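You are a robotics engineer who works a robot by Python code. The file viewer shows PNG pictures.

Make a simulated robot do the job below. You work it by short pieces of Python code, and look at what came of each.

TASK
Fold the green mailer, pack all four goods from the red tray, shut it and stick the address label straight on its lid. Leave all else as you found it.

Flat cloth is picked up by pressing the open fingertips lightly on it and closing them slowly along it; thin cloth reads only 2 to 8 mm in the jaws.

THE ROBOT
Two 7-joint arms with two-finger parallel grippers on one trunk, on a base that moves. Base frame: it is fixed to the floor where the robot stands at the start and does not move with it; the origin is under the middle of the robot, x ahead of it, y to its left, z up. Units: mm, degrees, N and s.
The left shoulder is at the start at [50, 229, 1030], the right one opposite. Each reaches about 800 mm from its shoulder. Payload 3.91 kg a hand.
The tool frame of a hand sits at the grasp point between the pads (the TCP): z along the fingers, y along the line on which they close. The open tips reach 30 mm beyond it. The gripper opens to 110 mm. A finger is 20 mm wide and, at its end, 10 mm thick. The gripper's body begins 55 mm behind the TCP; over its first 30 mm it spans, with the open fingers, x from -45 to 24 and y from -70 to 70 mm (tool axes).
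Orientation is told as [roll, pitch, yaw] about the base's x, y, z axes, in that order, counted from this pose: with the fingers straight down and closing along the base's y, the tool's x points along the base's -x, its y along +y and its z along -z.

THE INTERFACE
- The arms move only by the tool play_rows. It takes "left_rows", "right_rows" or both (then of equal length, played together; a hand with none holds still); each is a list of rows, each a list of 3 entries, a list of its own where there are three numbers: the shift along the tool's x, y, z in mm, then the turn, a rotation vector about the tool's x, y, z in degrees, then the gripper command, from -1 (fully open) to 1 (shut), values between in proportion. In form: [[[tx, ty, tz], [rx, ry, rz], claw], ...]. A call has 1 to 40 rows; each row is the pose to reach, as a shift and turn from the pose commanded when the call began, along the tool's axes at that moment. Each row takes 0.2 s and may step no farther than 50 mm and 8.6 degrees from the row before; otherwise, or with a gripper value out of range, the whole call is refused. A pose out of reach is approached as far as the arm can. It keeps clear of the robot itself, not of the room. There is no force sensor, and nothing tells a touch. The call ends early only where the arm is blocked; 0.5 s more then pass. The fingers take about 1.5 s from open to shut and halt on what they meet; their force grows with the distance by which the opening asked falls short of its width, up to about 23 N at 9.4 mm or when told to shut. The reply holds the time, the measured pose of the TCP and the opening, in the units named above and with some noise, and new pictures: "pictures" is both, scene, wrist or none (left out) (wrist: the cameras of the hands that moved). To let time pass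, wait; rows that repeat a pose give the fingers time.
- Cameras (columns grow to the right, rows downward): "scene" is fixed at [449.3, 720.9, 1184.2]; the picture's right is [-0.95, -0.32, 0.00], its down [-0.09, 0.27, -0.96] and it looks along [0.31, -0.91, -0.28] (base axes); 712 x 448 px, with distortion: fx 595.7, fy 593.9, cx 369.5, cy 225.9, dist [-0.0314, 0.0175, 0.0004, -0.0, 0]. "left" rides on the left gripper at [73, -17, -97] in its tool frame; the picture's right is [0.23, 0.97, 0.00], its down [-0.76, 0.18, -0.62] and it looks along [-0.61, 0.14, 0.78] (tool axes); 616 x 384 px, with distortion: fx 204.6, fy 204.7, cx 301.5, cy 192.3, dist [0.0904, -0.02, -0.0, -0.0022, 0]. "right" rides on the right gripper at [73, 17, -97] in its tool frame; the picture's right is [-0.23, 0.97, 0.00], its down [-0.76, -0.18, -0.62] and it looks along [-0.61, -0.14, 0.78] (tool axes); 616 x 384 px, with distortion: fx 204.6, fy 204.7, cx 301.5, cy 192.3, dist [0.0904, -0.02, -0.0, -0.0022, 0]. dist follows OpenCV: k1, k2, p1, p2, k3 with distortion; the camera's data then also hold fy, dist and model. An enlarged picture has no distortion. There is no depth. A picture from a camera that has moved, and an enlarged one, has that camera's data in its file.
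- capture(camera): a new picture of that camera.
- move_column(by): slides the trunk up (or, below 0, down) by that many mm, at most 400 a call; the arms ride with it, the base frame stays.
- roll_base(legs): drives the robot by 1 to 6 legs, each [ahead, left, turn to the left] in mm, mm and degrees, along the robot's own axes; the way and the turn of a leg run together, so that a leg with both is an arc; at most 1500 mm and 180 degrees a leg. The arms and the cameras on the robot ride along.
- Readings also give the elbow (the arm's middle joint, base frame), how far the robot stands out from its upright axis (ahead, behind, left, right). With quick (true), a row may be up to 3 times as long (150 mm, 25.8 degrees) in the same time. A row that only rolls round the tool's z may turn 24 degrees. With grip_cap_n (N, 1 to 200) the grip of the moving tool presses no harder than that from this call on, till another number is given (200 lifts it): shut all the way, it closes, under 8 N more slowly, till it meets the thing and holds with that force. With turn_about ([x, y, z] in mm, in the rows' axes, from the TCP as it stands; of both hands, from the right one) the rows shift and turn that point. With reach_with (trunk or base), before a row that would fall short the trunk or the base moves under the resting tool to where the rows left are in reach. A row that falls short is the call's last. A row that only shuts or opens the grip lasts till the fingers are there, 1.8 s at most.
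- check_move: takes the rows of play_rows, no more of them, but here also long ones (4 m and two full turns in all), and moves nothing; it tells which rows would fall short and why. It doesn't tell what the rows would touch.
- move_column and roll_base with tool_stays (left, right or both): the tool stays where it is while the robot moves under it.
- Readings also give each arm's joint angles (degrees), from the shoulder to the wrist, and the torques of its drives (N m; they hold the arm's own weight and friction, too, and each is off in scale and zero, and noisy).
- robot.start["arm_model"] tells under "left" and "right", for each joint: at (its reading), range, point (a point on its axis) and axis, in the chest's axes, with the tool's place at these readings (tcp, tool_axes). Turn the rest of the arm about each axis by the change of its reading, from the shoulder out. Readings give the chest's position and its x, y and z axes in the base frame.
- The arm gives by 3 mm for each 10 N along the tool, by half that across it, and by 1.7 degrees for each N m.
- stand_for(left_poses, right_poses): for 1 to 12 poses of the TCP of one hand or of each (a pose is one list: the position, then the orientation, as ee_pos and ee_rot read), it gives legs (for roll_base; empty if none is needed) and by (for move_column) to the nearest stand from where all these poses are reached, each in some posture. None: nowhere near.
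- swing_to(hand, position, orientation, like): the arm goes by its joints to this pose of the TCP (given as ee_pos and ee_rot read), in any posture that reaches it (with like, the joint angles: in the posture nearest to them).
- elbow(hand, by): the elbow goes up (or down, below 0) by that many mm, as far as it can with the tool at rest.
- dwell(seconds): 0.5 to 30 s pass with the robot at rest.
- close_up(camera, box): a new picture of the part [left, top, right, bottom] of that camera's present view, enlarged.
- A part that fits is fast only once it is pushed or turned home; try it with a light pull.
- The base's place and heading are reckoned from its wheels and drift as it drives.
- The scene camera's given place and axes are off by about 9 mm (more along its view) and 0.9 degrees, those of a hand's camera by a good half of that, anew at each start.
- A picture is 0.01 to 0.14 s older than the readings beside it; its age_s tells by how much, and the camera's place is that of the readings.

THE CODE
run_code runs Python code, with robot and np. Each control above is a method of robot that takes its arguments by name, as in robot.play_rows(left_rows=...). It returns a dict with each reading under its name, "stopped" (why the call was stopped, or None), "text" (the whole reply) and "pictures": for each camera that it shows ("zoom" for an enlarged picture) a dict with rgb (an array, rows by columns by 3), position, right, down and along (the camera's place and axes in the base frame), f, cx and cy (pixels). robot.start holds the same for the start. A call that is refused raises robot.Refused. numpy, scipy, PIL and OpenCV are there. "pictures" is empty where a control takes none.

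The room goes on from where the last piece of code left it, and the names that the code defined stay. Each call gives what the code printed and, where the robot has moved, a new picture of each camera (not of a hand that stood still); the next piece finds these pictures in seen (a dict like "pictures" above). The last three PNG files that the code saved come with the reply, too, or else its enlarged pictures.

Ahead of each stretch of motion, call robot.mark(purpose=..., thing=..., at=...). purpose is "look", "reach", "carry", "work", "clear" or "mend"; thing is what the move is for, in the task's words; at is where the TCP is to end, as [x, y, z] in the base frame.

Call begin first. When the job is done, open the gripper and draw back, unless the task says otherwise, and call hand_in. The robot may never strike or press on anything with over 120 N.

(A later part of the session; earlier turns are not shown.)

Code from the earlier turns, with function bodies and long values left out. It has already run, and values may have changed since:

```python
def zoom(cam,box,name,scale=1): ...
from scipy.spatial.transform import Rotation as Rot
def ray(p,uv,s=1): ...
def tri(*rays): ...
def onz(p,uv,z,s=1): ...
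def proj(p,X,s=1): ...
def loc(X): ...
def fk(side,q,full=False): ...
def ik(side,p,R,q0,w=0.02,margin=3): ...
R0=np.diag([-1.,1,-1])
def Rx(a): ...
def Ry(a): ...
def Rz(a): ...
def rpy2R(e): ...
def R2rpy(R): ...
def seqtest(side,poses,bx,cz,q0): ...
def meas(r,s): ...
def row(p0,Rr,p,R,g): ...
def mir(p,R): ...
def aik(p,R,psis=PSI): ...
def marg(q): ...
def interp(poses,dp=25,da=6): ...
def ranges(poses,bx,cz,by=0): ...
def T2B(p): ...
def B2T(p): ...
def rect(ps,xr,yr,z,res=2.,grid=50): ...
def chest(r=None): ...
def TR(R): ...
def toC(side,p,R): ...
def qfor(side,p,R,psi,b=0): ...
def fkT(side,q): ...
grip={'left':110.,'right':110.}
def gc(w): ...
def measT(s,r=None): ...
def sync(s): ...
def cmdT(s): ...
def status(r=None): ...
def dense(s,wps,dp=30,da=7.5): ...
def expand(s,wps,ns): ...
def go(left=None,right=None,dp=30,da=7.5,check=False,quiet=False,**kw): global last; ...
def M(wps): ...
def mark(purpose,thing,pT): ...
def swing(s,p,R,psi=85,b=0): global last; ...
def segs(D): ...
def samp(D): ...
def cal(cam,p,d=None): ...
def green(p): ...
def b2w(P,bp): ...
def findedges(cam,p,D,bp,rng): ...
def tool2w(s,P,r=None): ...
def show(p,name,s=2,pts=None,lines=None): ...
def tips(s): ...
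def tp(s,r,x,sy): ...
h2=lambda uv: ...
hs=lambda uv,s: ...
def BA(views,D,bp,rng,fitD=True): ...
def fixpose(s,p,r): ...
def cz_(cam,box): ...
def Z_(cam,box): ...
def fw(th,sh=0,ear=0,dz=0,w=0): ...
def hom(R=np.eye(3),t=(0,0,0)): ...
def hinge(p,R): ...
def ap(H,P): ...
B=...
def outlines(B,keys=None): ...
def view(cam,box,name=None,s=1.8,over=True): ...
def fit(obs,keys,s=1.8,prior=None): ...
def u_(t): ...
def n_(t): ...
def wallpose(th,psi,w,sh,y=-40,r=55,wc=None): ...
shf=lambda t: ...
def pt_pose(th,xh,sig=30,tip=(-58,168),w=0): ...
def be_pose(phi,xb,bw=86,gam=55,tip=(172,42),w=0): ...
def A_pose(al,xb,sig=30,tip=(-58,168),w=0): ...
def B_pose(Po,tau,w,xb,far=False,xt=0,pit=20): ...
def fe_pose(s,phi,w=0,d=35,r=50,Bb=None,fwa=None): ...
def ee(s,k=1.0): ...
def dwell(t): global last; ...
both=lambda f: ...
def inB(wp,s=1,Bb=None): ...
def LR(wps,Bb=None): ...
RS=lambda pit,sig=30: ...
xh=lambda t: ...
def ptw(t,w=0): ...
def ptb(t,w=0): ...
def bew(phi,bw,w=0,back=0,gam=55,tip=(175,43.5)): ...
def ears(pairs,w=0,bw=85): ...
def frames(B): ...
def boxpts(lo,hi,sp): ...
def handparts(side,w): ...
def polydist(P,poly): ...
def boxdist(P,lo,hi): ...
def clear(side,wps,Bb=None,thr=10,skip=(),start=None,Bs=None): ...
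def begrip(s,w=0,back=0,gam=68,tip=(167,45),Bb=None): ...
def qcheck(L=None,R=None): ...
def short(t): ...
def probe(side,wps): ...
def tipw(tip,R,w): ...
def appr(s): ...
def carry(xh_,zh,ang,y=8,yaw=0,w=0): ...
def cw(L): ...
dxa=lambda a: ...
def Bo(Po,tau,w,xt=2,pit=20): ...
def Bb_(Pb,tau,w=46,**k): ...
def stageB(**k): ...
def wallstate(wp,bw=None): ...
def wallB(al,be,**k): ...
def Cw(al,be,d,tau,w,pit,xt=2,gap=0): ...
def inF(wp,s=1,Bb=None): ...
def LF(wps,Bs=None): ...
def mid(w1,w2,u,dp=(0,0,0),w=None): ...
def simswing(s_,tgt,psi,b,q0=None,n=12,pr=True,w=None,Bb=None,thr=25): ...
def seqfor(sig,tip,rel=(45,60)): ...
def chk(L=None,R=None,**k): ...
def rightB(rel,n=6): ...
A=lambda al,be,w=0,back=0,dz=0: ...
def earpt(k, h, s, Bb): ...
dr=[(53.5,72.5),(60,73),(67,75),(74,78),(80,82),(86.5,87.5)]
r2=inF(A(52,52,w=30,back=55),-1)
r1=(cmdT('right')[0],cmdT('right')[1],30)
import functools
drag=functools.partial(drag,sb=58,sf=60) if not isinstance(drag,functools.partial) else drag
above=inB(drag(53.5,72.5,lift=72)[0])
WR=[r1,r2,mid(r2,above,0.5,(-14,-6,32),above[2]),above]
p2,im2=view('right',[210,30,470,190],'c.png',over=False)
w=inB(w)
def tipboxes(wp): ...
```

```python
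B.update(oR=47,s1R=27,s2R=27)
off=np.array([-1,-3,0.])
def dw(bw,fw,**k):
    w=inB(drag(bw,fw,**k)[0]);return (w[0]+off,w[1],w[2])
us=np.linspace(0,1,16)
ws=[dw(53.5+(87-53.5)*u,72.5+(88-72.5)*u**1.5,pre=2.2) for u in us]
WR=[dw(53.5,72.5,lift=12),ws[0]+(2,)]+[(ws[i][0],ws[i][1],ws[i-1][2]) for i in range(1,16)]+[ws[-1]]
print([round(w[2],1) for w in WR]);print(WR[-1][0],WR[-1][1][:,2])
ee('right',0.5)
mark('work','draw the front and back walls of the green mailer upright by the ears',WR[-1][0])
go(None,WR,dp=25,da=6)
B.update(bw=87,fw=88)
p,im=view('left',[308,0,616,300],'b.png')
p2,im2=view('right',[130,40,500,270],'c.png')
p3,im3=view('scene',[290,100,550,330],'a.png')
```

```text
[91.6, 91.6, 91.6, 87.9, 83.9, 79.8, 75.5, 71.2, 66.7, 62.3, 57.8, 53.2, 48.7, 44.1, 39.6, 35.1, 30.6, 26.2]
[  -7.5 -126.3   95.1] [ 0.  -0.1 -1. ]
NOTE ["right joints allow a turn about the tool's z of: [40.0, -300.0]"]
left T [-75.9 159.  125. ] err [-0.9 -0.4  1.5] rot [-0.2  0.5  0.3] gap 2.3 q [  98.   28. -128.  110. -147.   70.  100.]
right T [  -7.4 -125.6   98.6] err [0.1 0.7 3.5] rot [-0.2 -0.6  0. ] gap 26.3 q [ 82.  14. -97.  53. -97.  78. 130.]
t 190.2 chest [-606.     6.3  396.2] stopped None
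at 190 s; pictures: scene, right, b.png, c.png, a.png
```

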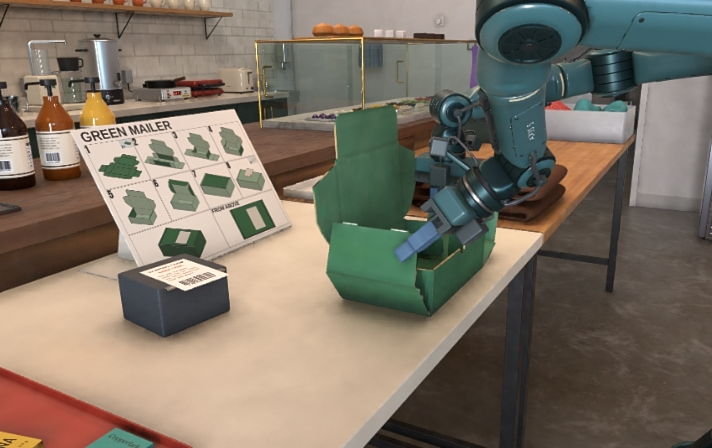

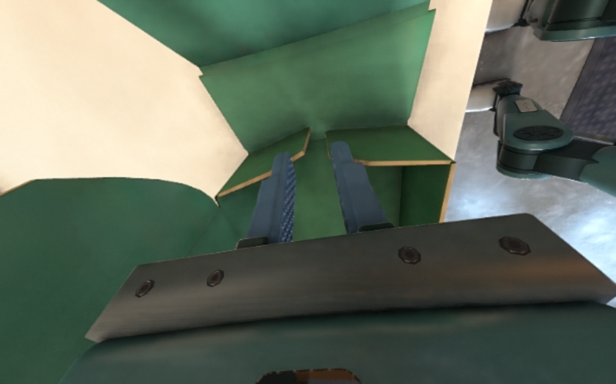

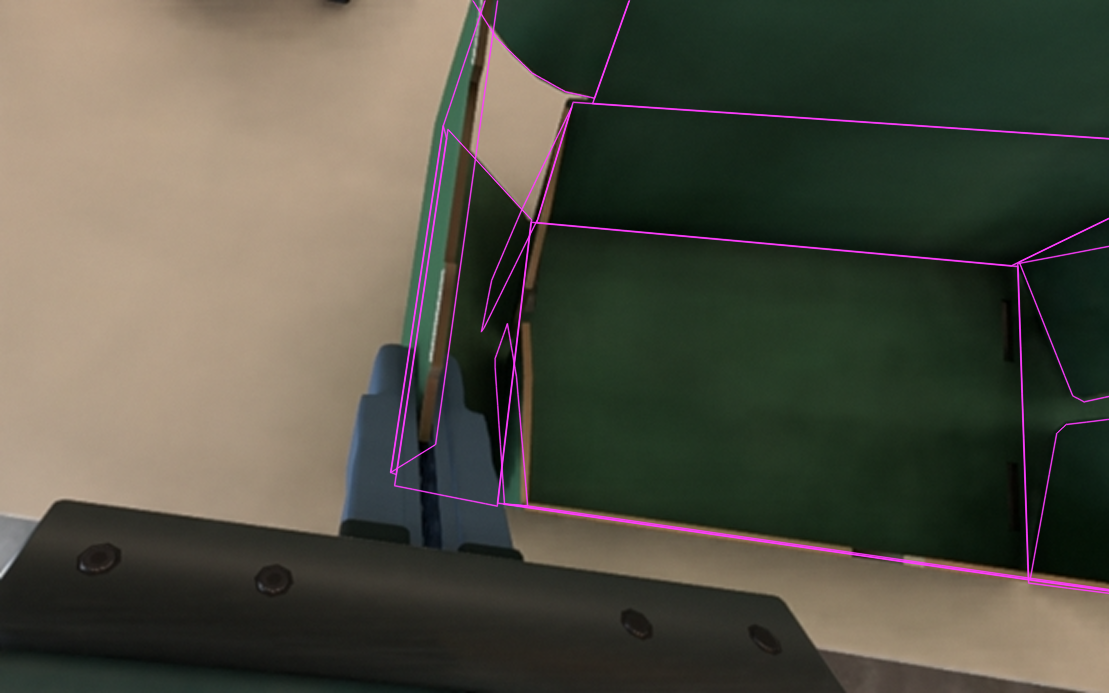

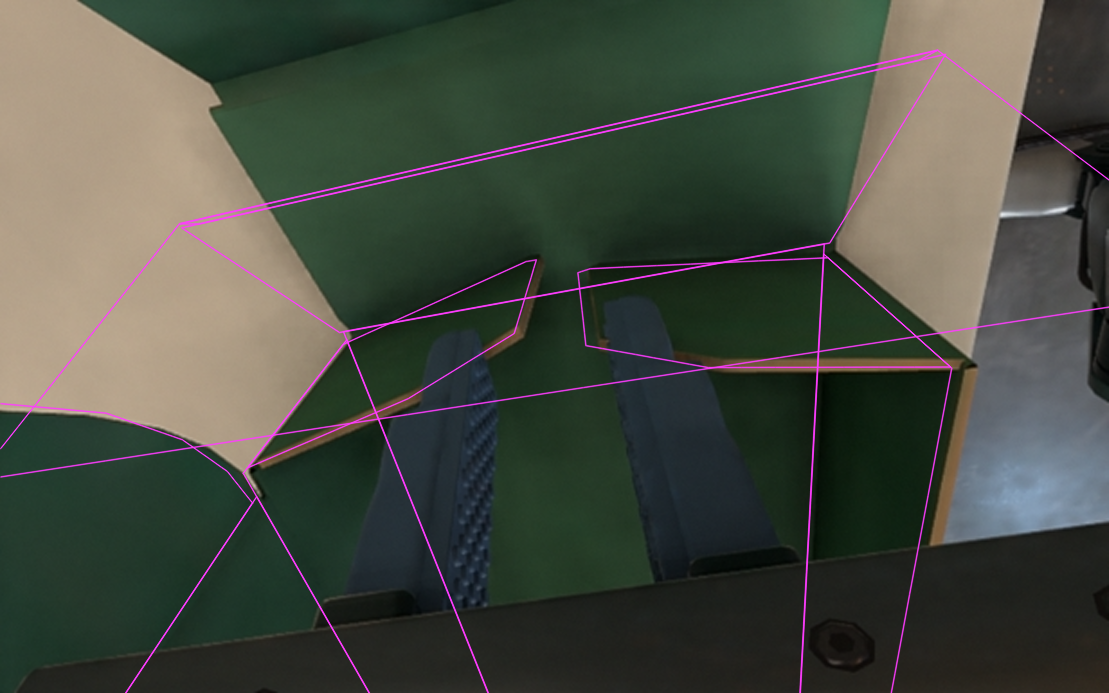

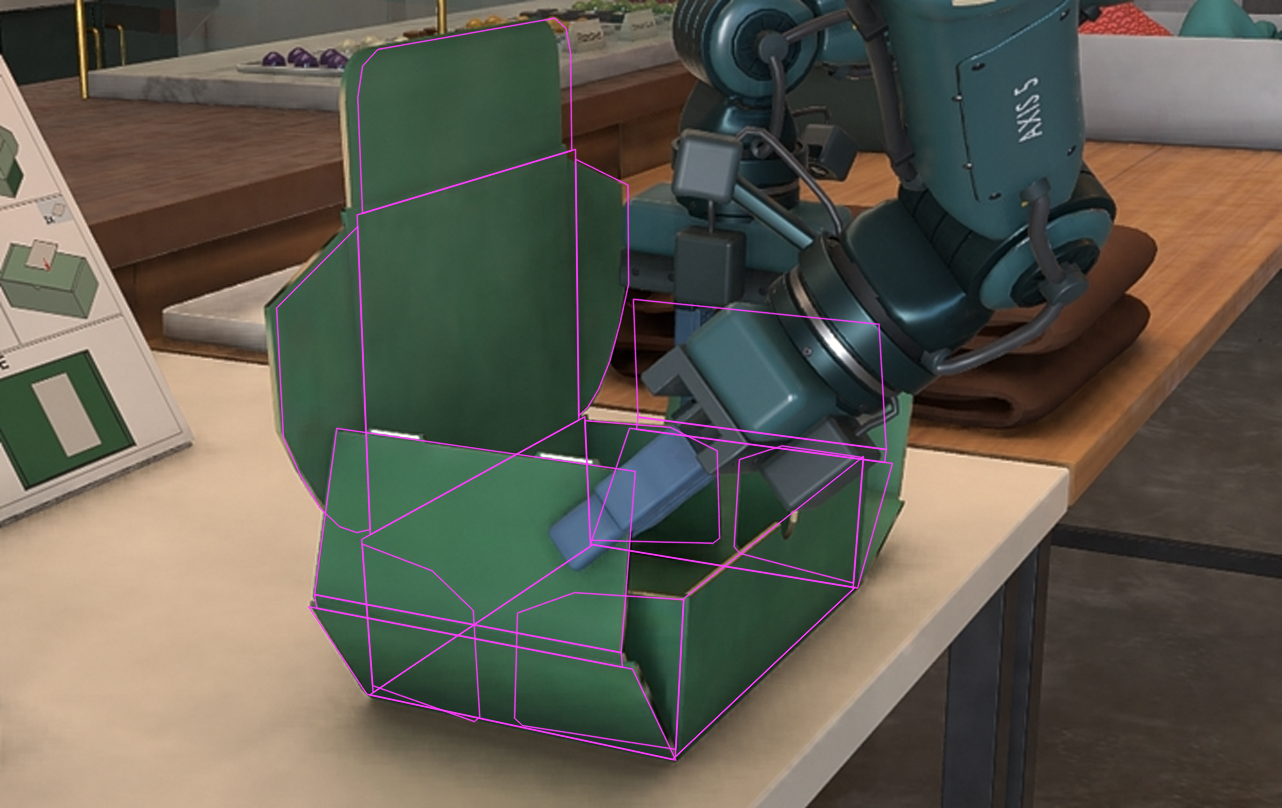

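```python
B.update(bw=86.5,fw=87,lid=1,oR=24,feL=88,beL=88)
def wl(al,be,**k):
    Bb=dict(B);Bb.update(oL=al,s1L=be/2,s2L=be/2,**k);return Bb
l1=(cmdT('left')[0],cmdT('left')[1],30);l2=inF(A(50,54,w=30,back=55),1)
st=[(60,62,56,33,72,27),(72,72,56,32,72,27),(81,80,56,30,72,26),(86,88,55,27,None,25),(90,100,54,23,None,24)]
st2=[(90,117,53,18,None,23),(90,135,52,10,None,22),(90,152,50,4,None,21),(90,164,50,0,None,20)]
l4=inB(Cw(47,53,56,33,72,27,gap=20))
WL=[l1,l2,mid(l2,l4,0.5,(-24,18,8),72),l4]
for w in WL: print(w[0].round(0),w[2])
for al,be in((52,52),(44,53)): clear('left',WL[1:],thr=15,start=l1,Bb=wl(al,be))
c1=[inB(Cw(*a)) for a in st];c2=[inB(Cw(*a)) for a in st2]
for a,w in zip(st+st2,c1+c2):
    print(a[:3],w[0].round(1),'w %.1f'%w[2],end=' ');clear('left',[w],Bs=[wl(a[0],a[1])],thr=14,skip=[('f+','s2L'),('f+','s1L')],start=w)
chk(WL[1:]+c1+c2,None,dp=25,da=6)
```

```text
[-75. 159. 123.] 30
[-115.  149.  160.] 30
[-91. 214. 149.] 72
[-20. 243. 122.] 72.0
left clear: {('f+', 's2L'): (0.0, 1.61)}
left clear: {('f-', 's2L'): (0.0, 0.5), ('f+', 's2L'): (0.0, 1.96)}
(60, 62, 56) [-19.5 187.2 121.8] w 72.0 left clear: {}
(72, 72, 56) [-19.4 154.8 114.6] w 72.0 left clear: {}
(81, 80, 56) [-18.9 125.2 109.2] w 72.0 left clear: {('f-', 'oL'): (5.9, 1.0), ('f-', 's1L'): (9.9, 1.0)}
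(86, 88, 55) [-18.4 113.1 100.6] w 67.1 left clear: {('f-', 'beL'): (7.3, 1.0), ('f-', 'feL'): (4.3, 1.0), ('f-', 'oL'): (0.0, 1.0), ('f-', 's1L'): (8.2, 1.0)}
(90, 100, 54) [-17.9 106.7  88.1] w 66.0 left clear: {('f-', 'beL'): (3.0, 1.0), ('f-', 'feL'): (0.5, 1.0), ('f-', 'oL'): (0.0, 1.0), ('f-', 's1L'): (12.8, 1.0)}
(90, 117, 53) [-17.4 106.8  77.2] w 58.7 left clear: {('f-', 'beL'): (2.5, 1.0), ('f-', 'feL'): (0.6, 1.0), ('f-', 'oL'): (0.1, 1.0), ('f-', 's1L'): (13.0, 1.0)}
(90, 135, 52) [-17.  107.5  69.4] w 47.0 left clear: {('f-', 'beL'): (1.8, 1.0), ('f-', 'feL'): (0.8, 1.0), ('f-', 'oL'): (0.3, 1.0), ('f-', 's1L'): (8.8, 1.0)}
(90, 152, 50) [-16.5 110.7  64. ] w 33.7 left clear: {('f-', 'beL'): (1.4, 1.0), ('f-', 'feL'): (1.0, 1.0), ('f-', 'oL'): (0.4, 1.0), ('f-', 's1L'): (4.8, 1.0), ('f-', 's2L'): (10.6, 1.0)}
(90, 164, 50) [-16.  113.3  60.4] w 24.2 left clear: {('f-', 'beL'): (1.0, 1.0), ('f-', 'feL'): (1.0, 1.0), ('f-', 'oL'): (0.5, 1.0), ('f-', 's1L'): (1.8, 1.0), ('f-', 's2L'): (7.5, 1.0)}
check 28 every row is in reach
at 190 s; pictures: scene
```

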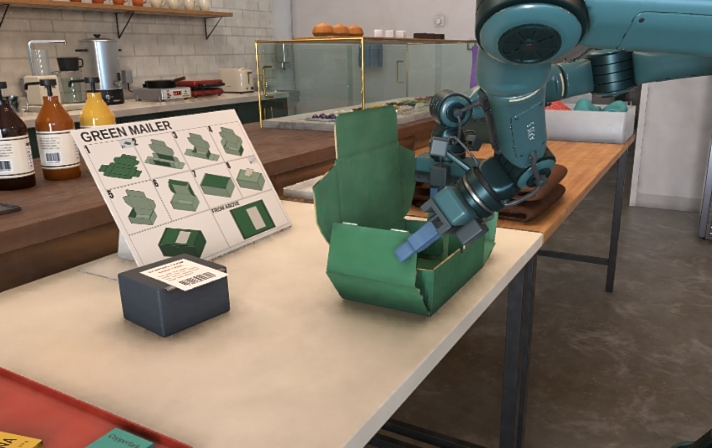

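```python
l1=(cmdT('left')[0]+[0,5,0],cmdT('left')[1],40);l2=inF(A(47,54,w=40,back=52),1)
l4=inB(Cw(47,53,56,33,72,27,gap=22))
m1=mid(l2,l4,0.4,w=56);m2=mid(l2,l4,0.8,w=72)
WL=[l1,l2,(np.array([-116,212,158.]),m1[1],56),(np.array([-78,252,138.]),m2[1],72),l4]
ok=True
for al,be in((51,53),(44,53)):
    r=clear('left',WL[1:],thr=15,start=l1,Bb=wl(al,be));ok&=all(v[0]>6 for v in r.values())
t=qcheck(WL[1:]+c1+c2,None);print(t[:300])
if ok and 'every row' in t:
    mark('reach','left inner wall of the green mailer, near its free edge',l4[0])
    go(WL,None,dp=25,da=6)
    B.update(oL=46,s1L=26.5,s2L=26.5)
    p,im=view('left',[0,0,616,384],'b.png')
    p3,im3=view('scene',[270,100,550,330],'a.png')
```

```text
left clear: {('f+', 's2L'): (8.3, 1.39)}
left clear: {('f-', 's2L'): (10.4, 0.08), ('f+', 's2L'): (8.7, 2.42)}
every row is in reach
NOTE ["left joints allow a turn about the tool's z of: [200.0, -180.0]"]
left T [-20.8 242.7 122.4] err [-1.2 -2.   0.1] rot [-0.3  0.1  0.1] gap 72.3 q [  86.   53. -110.   85.  -70.   28.   26.]
right T [  -7.4 -125.3   98.5] err [0.  1.  3.4] rot [ 0.  -0.5  0. ] gap 25.7 q [ 82.  14. -98.  53. -96.  78. 130.]
t 193.6 chest [-606.1    5.   399.1] stopped None
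at 194 s; pictures: scene, left, b.png, a.png
```

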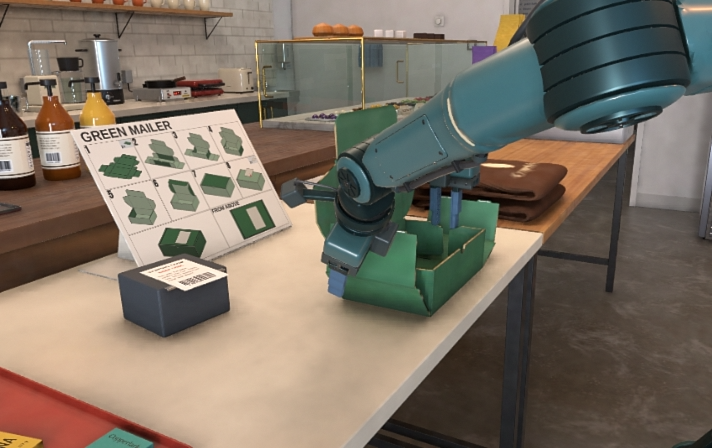

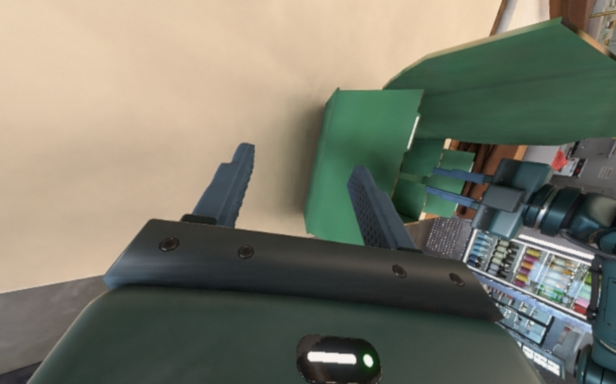

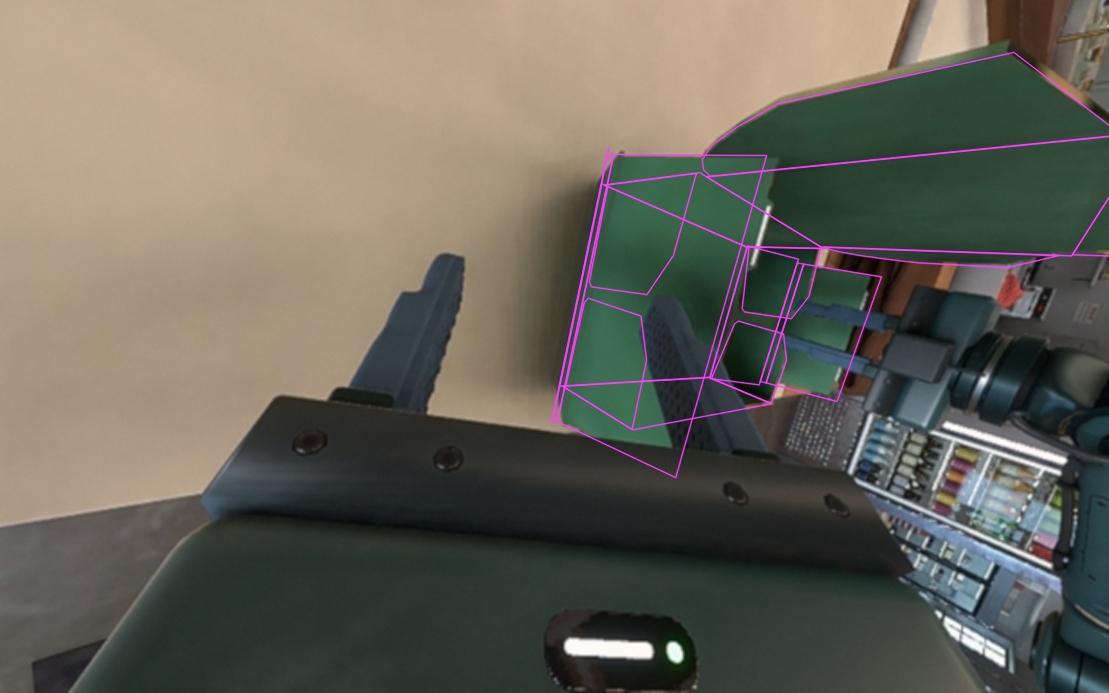

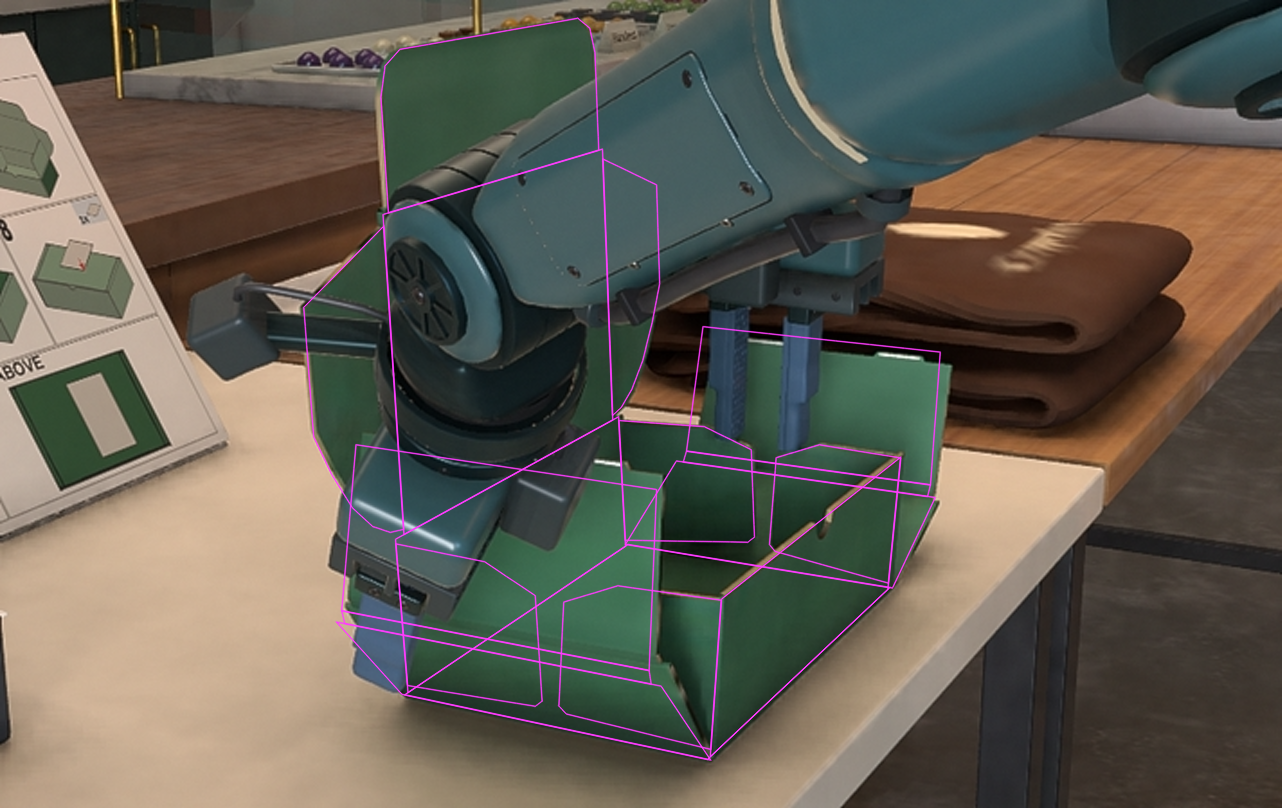

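```python
c0=[inB(Cw(52,52,56,33,72,27))]
mark('work','fold the left side wall of the green mailer over the ears',c2[-1][0])
go(c0+c1,None,dp=14,da=4)
B.update(oL=90,s1L=50,s2L=50,feL=90,beL=90)
p,im=view('left',[130,0,560,280],'b.png')
p3,im3=view('scene',[290,150,520,330],'a.png')
p2,im2=view('right',[0,0,616,384],'c.png',over=False)
```

```text
NOTE ["left joints allow a turn about the tool's z of: [240.0, -110.0]"]
left T [-18.7 106.7  89.5] err [-0.8 -0.   1.4] rot [ 0.3 -0.1  0.2] gap 67.1 q [  94.   28. -124.   82.  -95.   27.   67.]
right T [  -7.6 -125.2   98.5] err [-0.1  1.1  3.4] rot [-0.2 -0.5  0. ] gap 25.7 q [ 82.  14. -98.  53. -96.  78. 130.]
t 197.1 chest [-606.1    5.8  396.4] stopped None
at 197 s; pictures: scene, left, b.png, a.png, c.png
```

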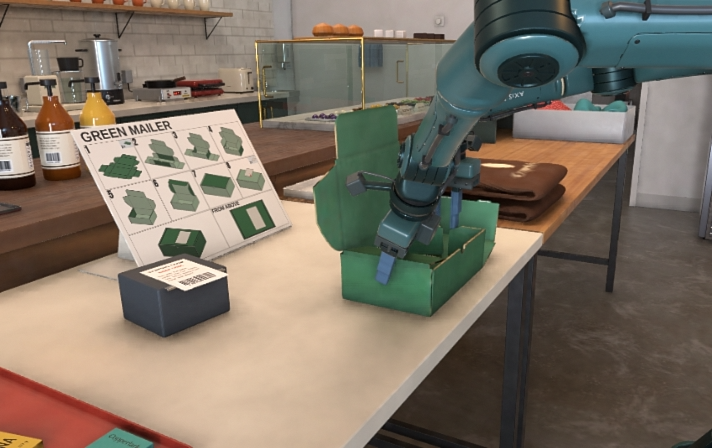

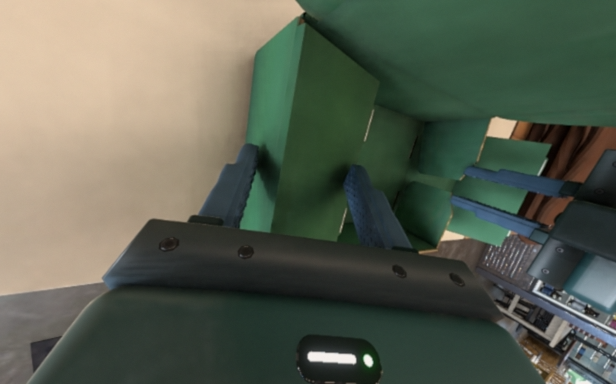

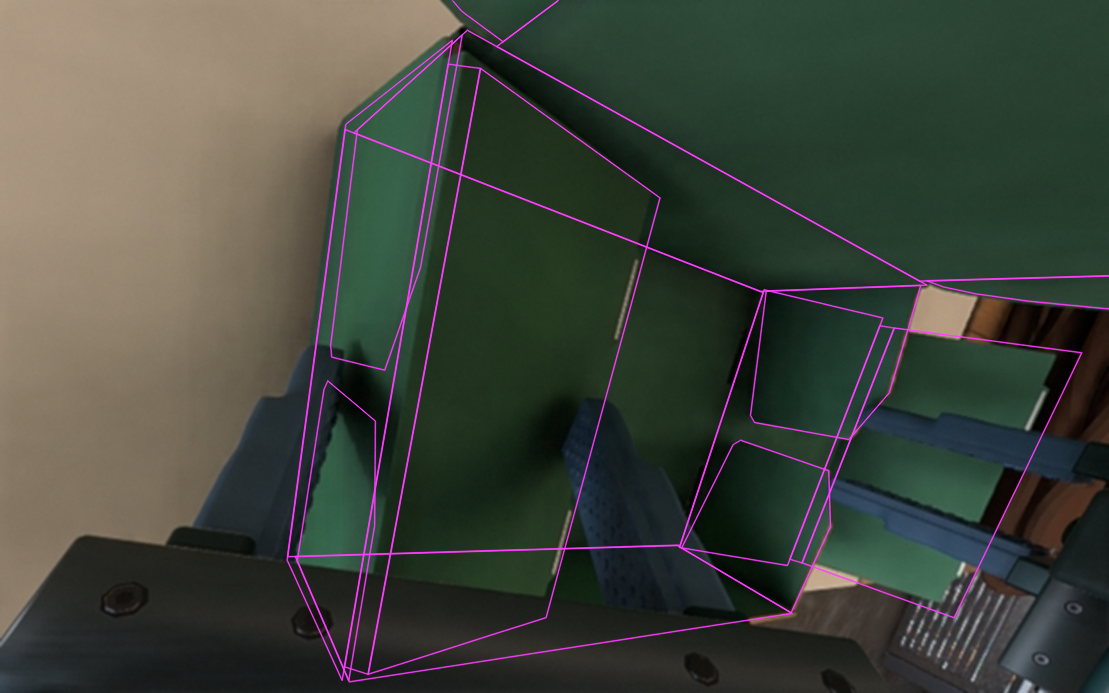

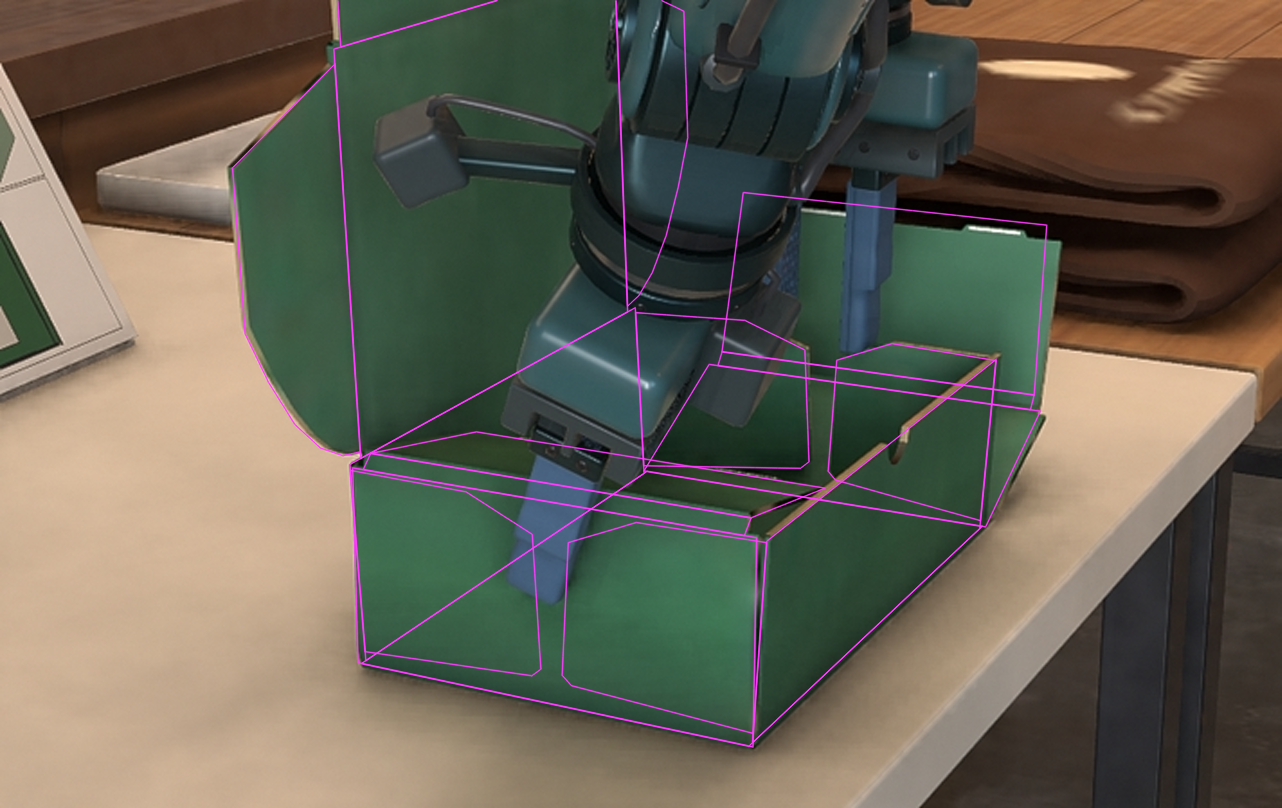

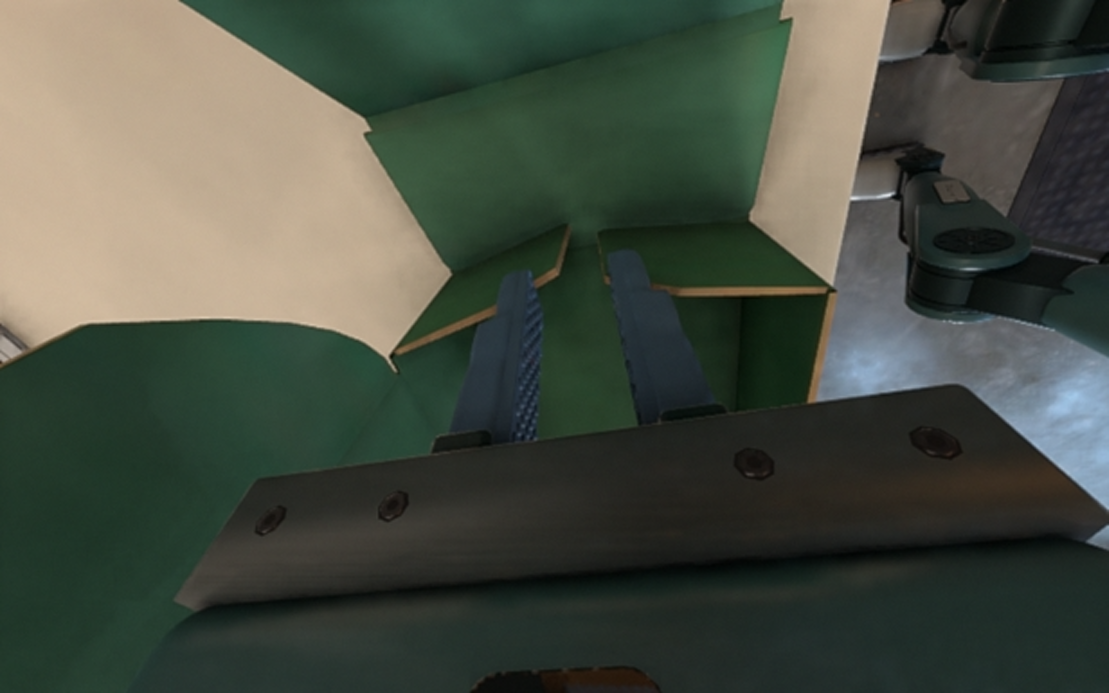

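```python
def fine(side,wps,dw=4.2,dp=8,da=4,lag=1):
    p0,Ra=cmdT(side);w0=grip[side];out=[]
    for w in wps:
        rv=Rot.from_matrix(w[1]@Ra.T).as_rotvec()
        n=int(max(1,np.floor(abs(w[2]-w0)/dw),np.ceil(np.linalg.norm(w[0]-p0)/dp),np.ceil(np.degrees(np.linalg.norm(rv))/da)))
        if abs(w[2]-w0)>0: n=max(1,min(n,int(abs(w[2]-w0)/3.1)))
        for i in range(1,n+1): out.append((p0+(w[0]-p0)*i/n,Rot.from_rotvec(rv*i/n).as_matrix()@Ra,w0+(w[2]-w0)*i/n))
        p0,Ra,w0=w[0],w[1],w[2]
    ws=[grip[side]]*lag+[o[2] for o in out];out=out+[out[-1]]*lag
    return [(o[0],o[1],w) for o,w in zip(out,ws)]
WL=fine('left',c2);print([round(w[2],1) for w in WL])
go(WL,None,dp=14,da=6)
B.update(s1L=80,s2L=84)
p,im=view('left',[130,0,560,280],'b.png',over=False)
p3,im3=view('scene',[290,150,520,330],'a.png',over=False)
```

```text
[66.0, 62.4, 58.7, 54.8, 50.9, 47.0, 42.6, 38.1, 33.7, 28.9, 24.2]
NOTE ["left joints allow a turn about the tool's z of: [240.0, -110.0]"]
left T [-17.1 110.9  63.8] err [-1.1 -2.4  3.4] rot [-0.2 -0.   0.1] gap 27.8 q [  92.   16. -126.   74.  -98.   47.   67.]
right T [  -7.7 -125.2   98.5] err [-0.2  1.   3.4] rot [-0.1 -0.6  0. ] gap 25.6 q [ 82.  14. -98.  53. -96.  78. 130.]
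t 200.0 chest [-605.6    6.   399.2] stopped None
at 200 s; pictures: scene, left, b.png, a.png
```

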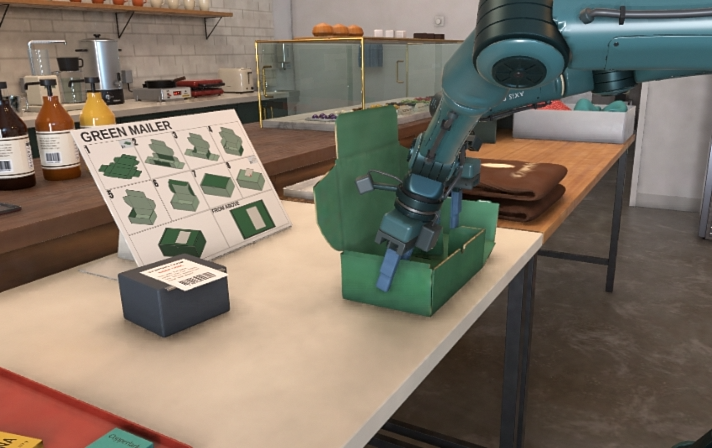

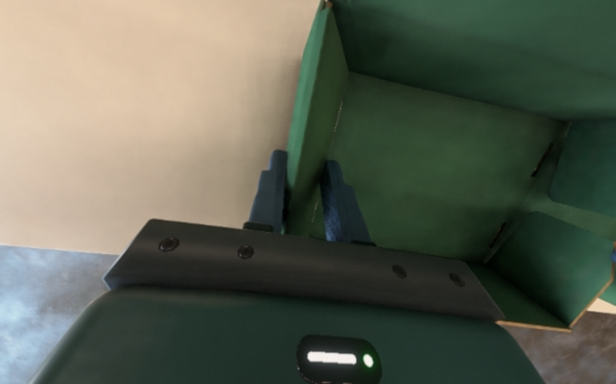

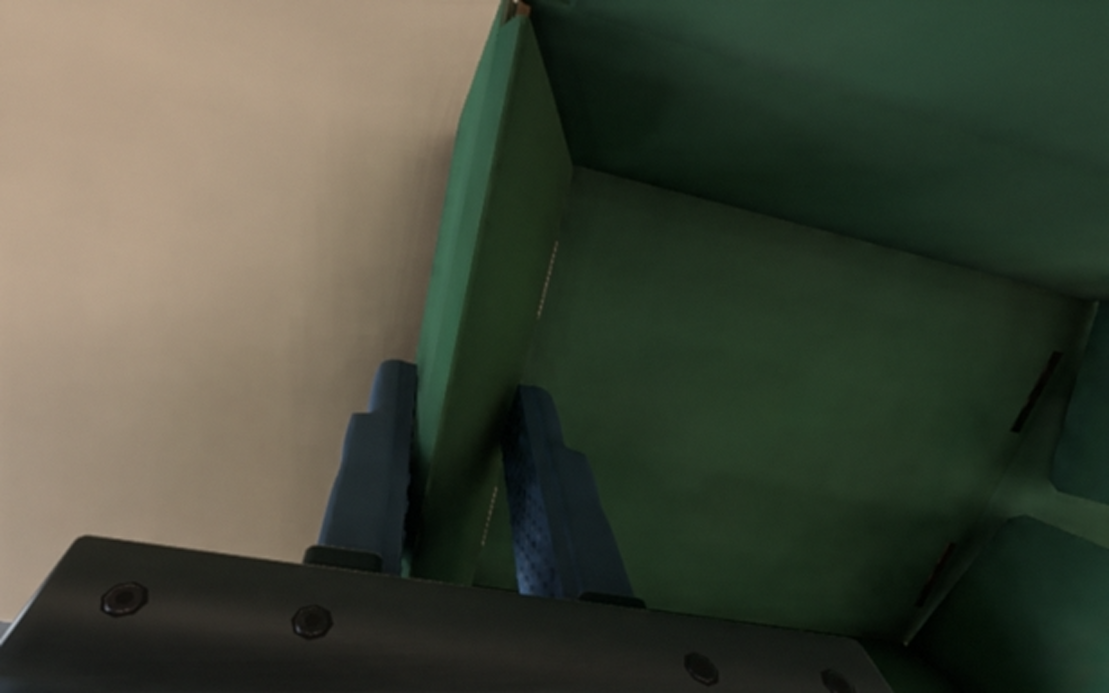

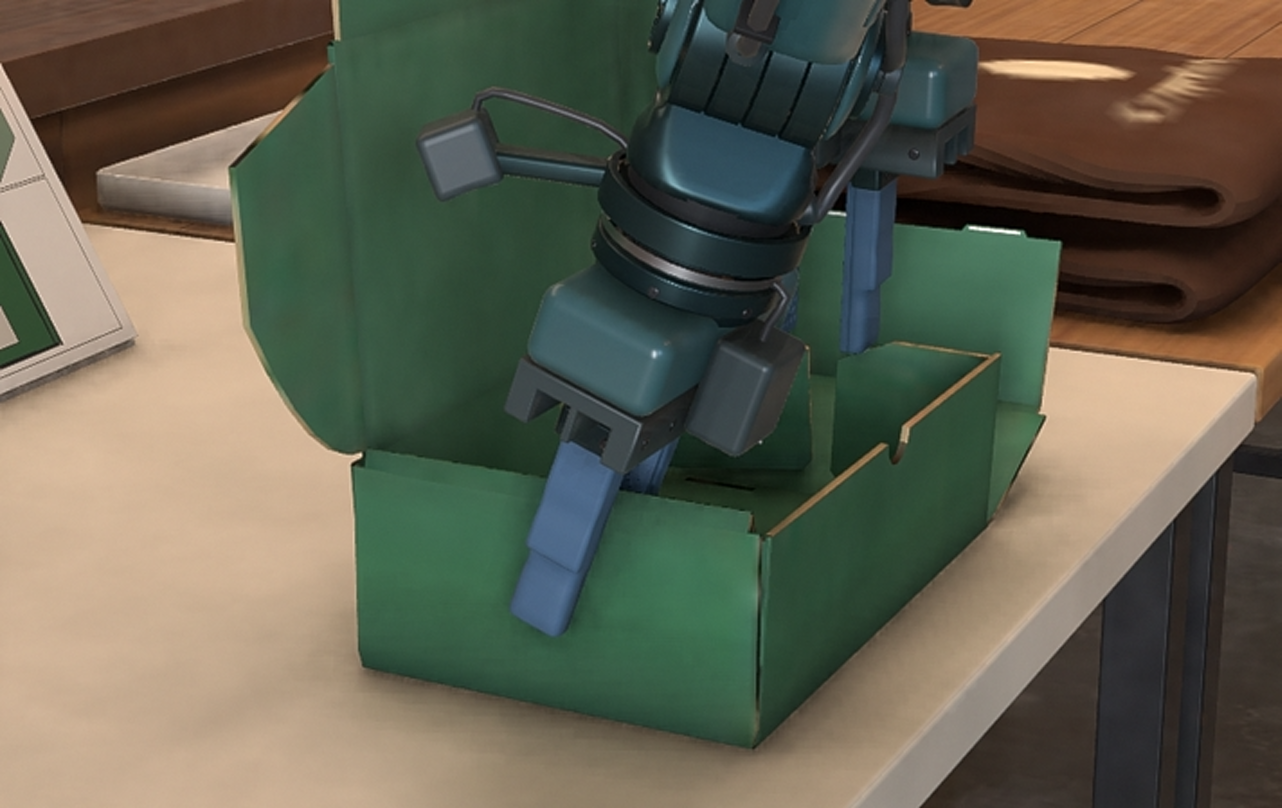

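```python
pc,Rc=cmdT('left');print(pc)
yw=B['y']+116.5
WL=[(np.array([pc[0],pc[1]+0.5,pc[2]+3.5]),Rc,24.2),(np.array([pc[0],yw-4,pc[2]+4.5]),Rc,19),(np.array([pc[0],yw-2,pc[2]+5]),Rc,13),(np.array([pc[0],yw,pc[2]+5]),Rc,0,3)]
mark('work','press the left inner wall of the green mailer out against the ears',WL[-1][0])
go(WL,None)
B.update(s1L=70,s2L=110)
p,im=view('left',[200,20,460,260],'b.png',over=False)
p3,im3=view('scene',[320,220,460,330],'a.png',over=False)
```

```text
[-16.  113.3  60.4]
NOTE ["left joints allow a turn about the tool's z of: [230.0, -110.0]"]
left T [-17.8 119.4  65.1] err [-1.8 -0.5 -0.3] rot [-0.  -0.   0.3] gap 12.8 q [  93.   17. -126.   75.  -98.   47.   67.]
right T [  -6.2 -126.    98.6] err [1.3 0.3 3.5] rot [-0.1 -0.4  0.1] gap 25.5 q [ 82.  14. -98.  53. -96.  78. 130.]
t 202.3 chest [-605.2    6.2  399.2] stopped None
at 204 s; pictures: scene, left, b.png, a.png
```

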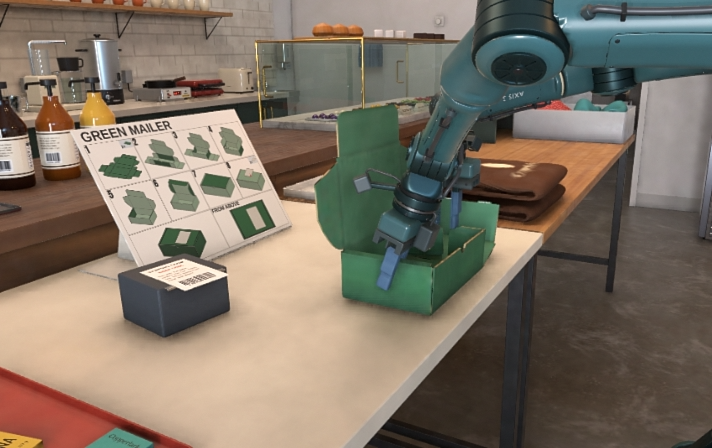

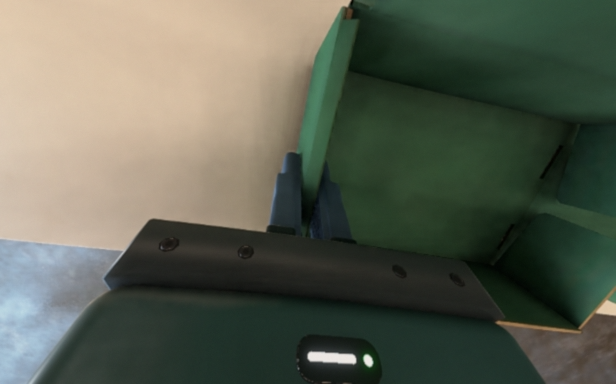

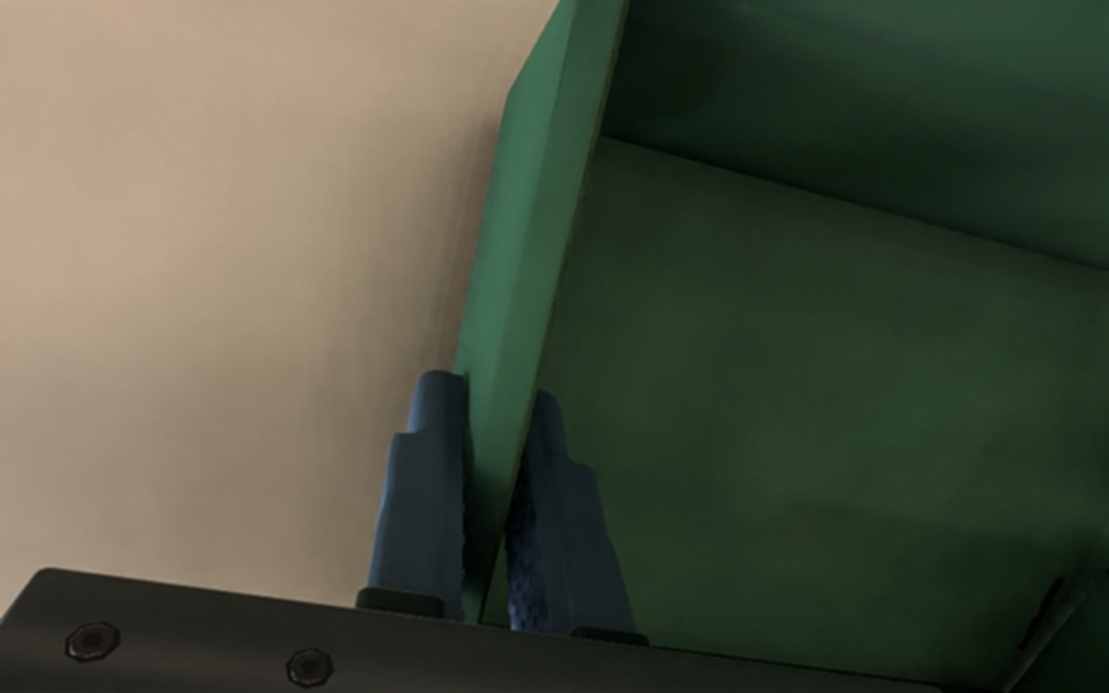

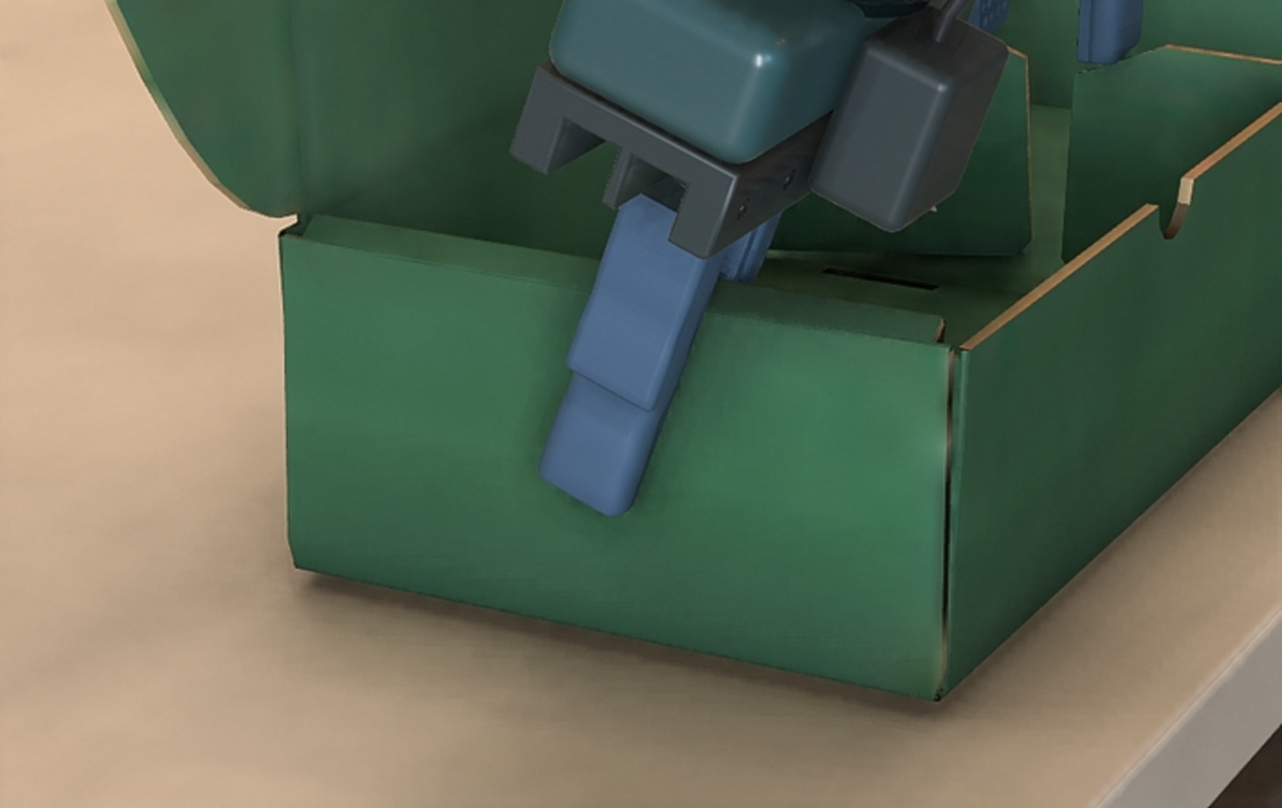

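```python
r=robot.capture(camera='right');print(r['text'])
p,im=view('left',[290,0,400,110],'b.png',over=False)
p2,im2=view('right',[150,180,470,384],'c.png',over=False)
p3,im3=view('scene',[335,235,385,275],'a.png',over=False)
```

```text
taken
at 204 s; pictures: b.png, c.png, a.png
```

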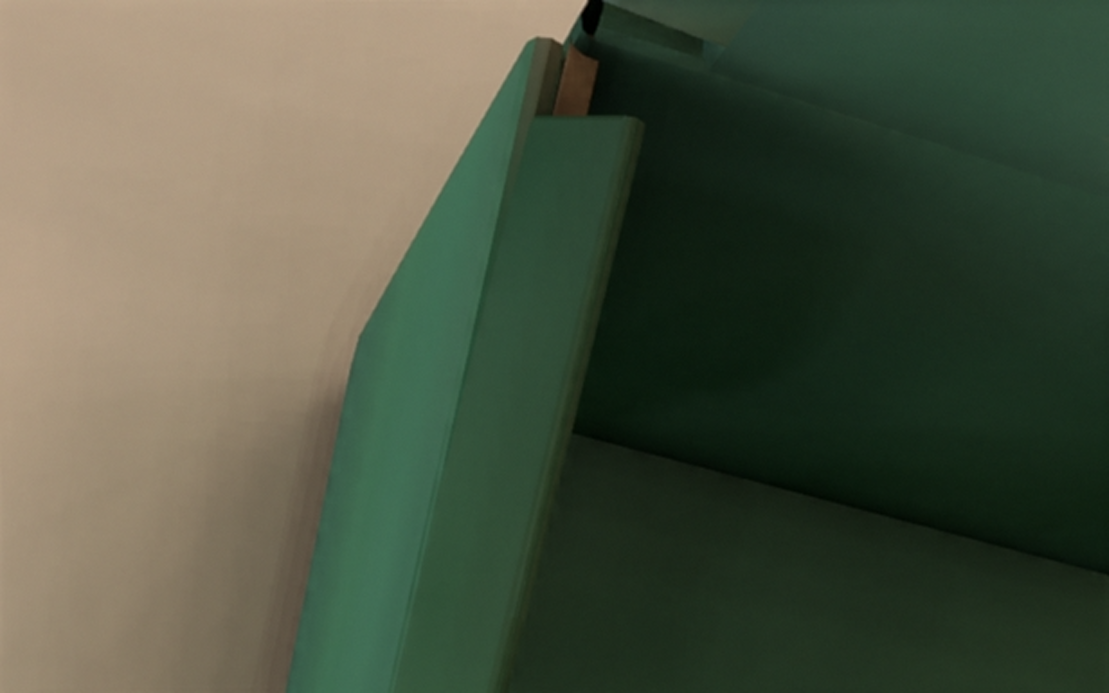

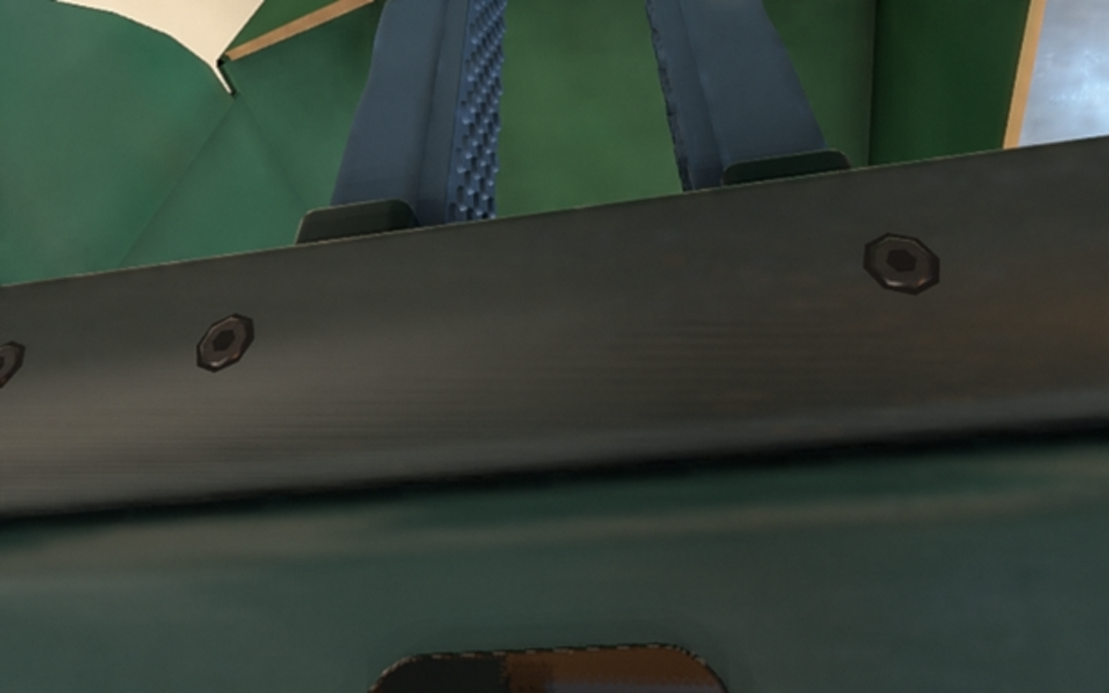

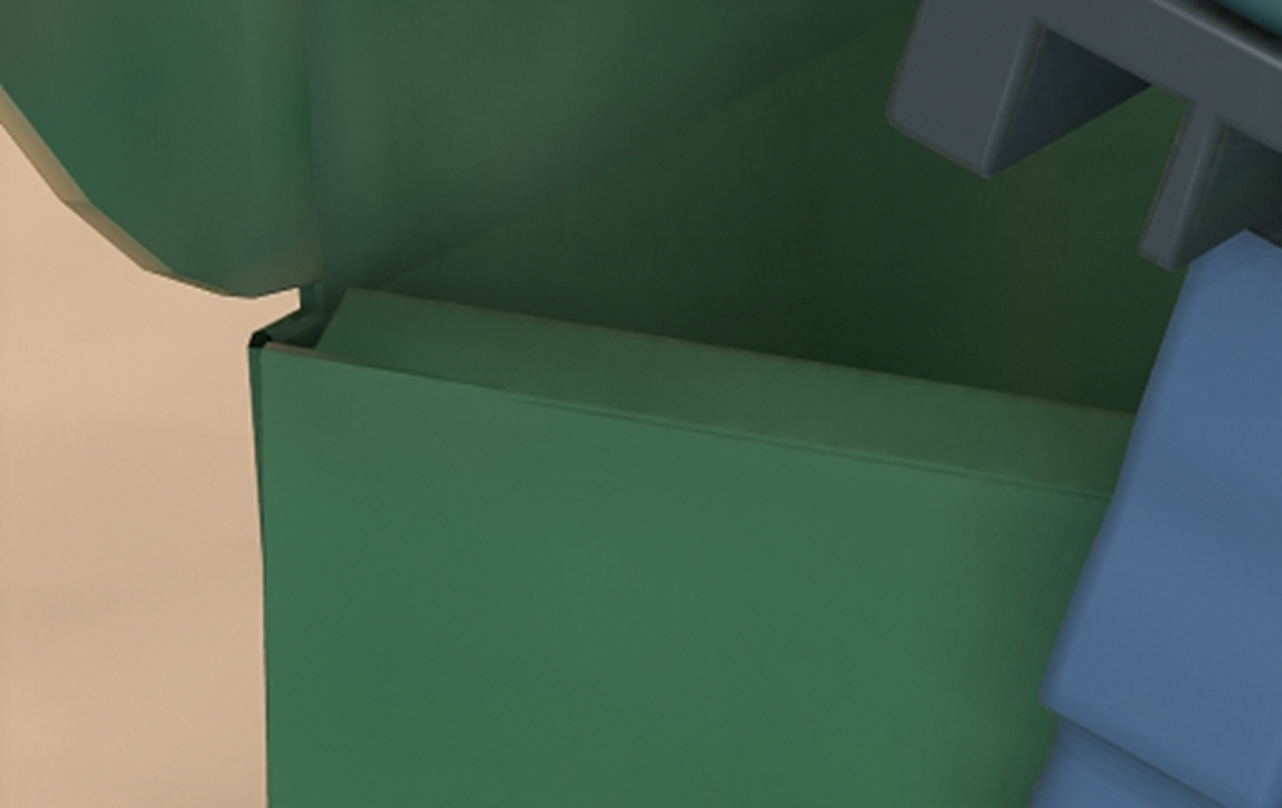

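```python
last=robot.dwell(seconds=0.5);status()
```

```text
left T [-17.6 122.7  65. ] err [-1.6  2.8 -0.4] rot [0.6 0.  0.4] gap 8.3 q [  93.   17. -126.   75.  -98.   48.   67.]
right T [  -6.2 -126.2   98.5] err [1.3 0.1 3.4] rot [-0.1 -0.4  0.1] gap 25.3 q [ 82.  14. -98.  53. -96.  78. 130.]
t 204.6 chest [-605.2    6.4  399.2] stopped None
at 205 s; pictures: scene
```

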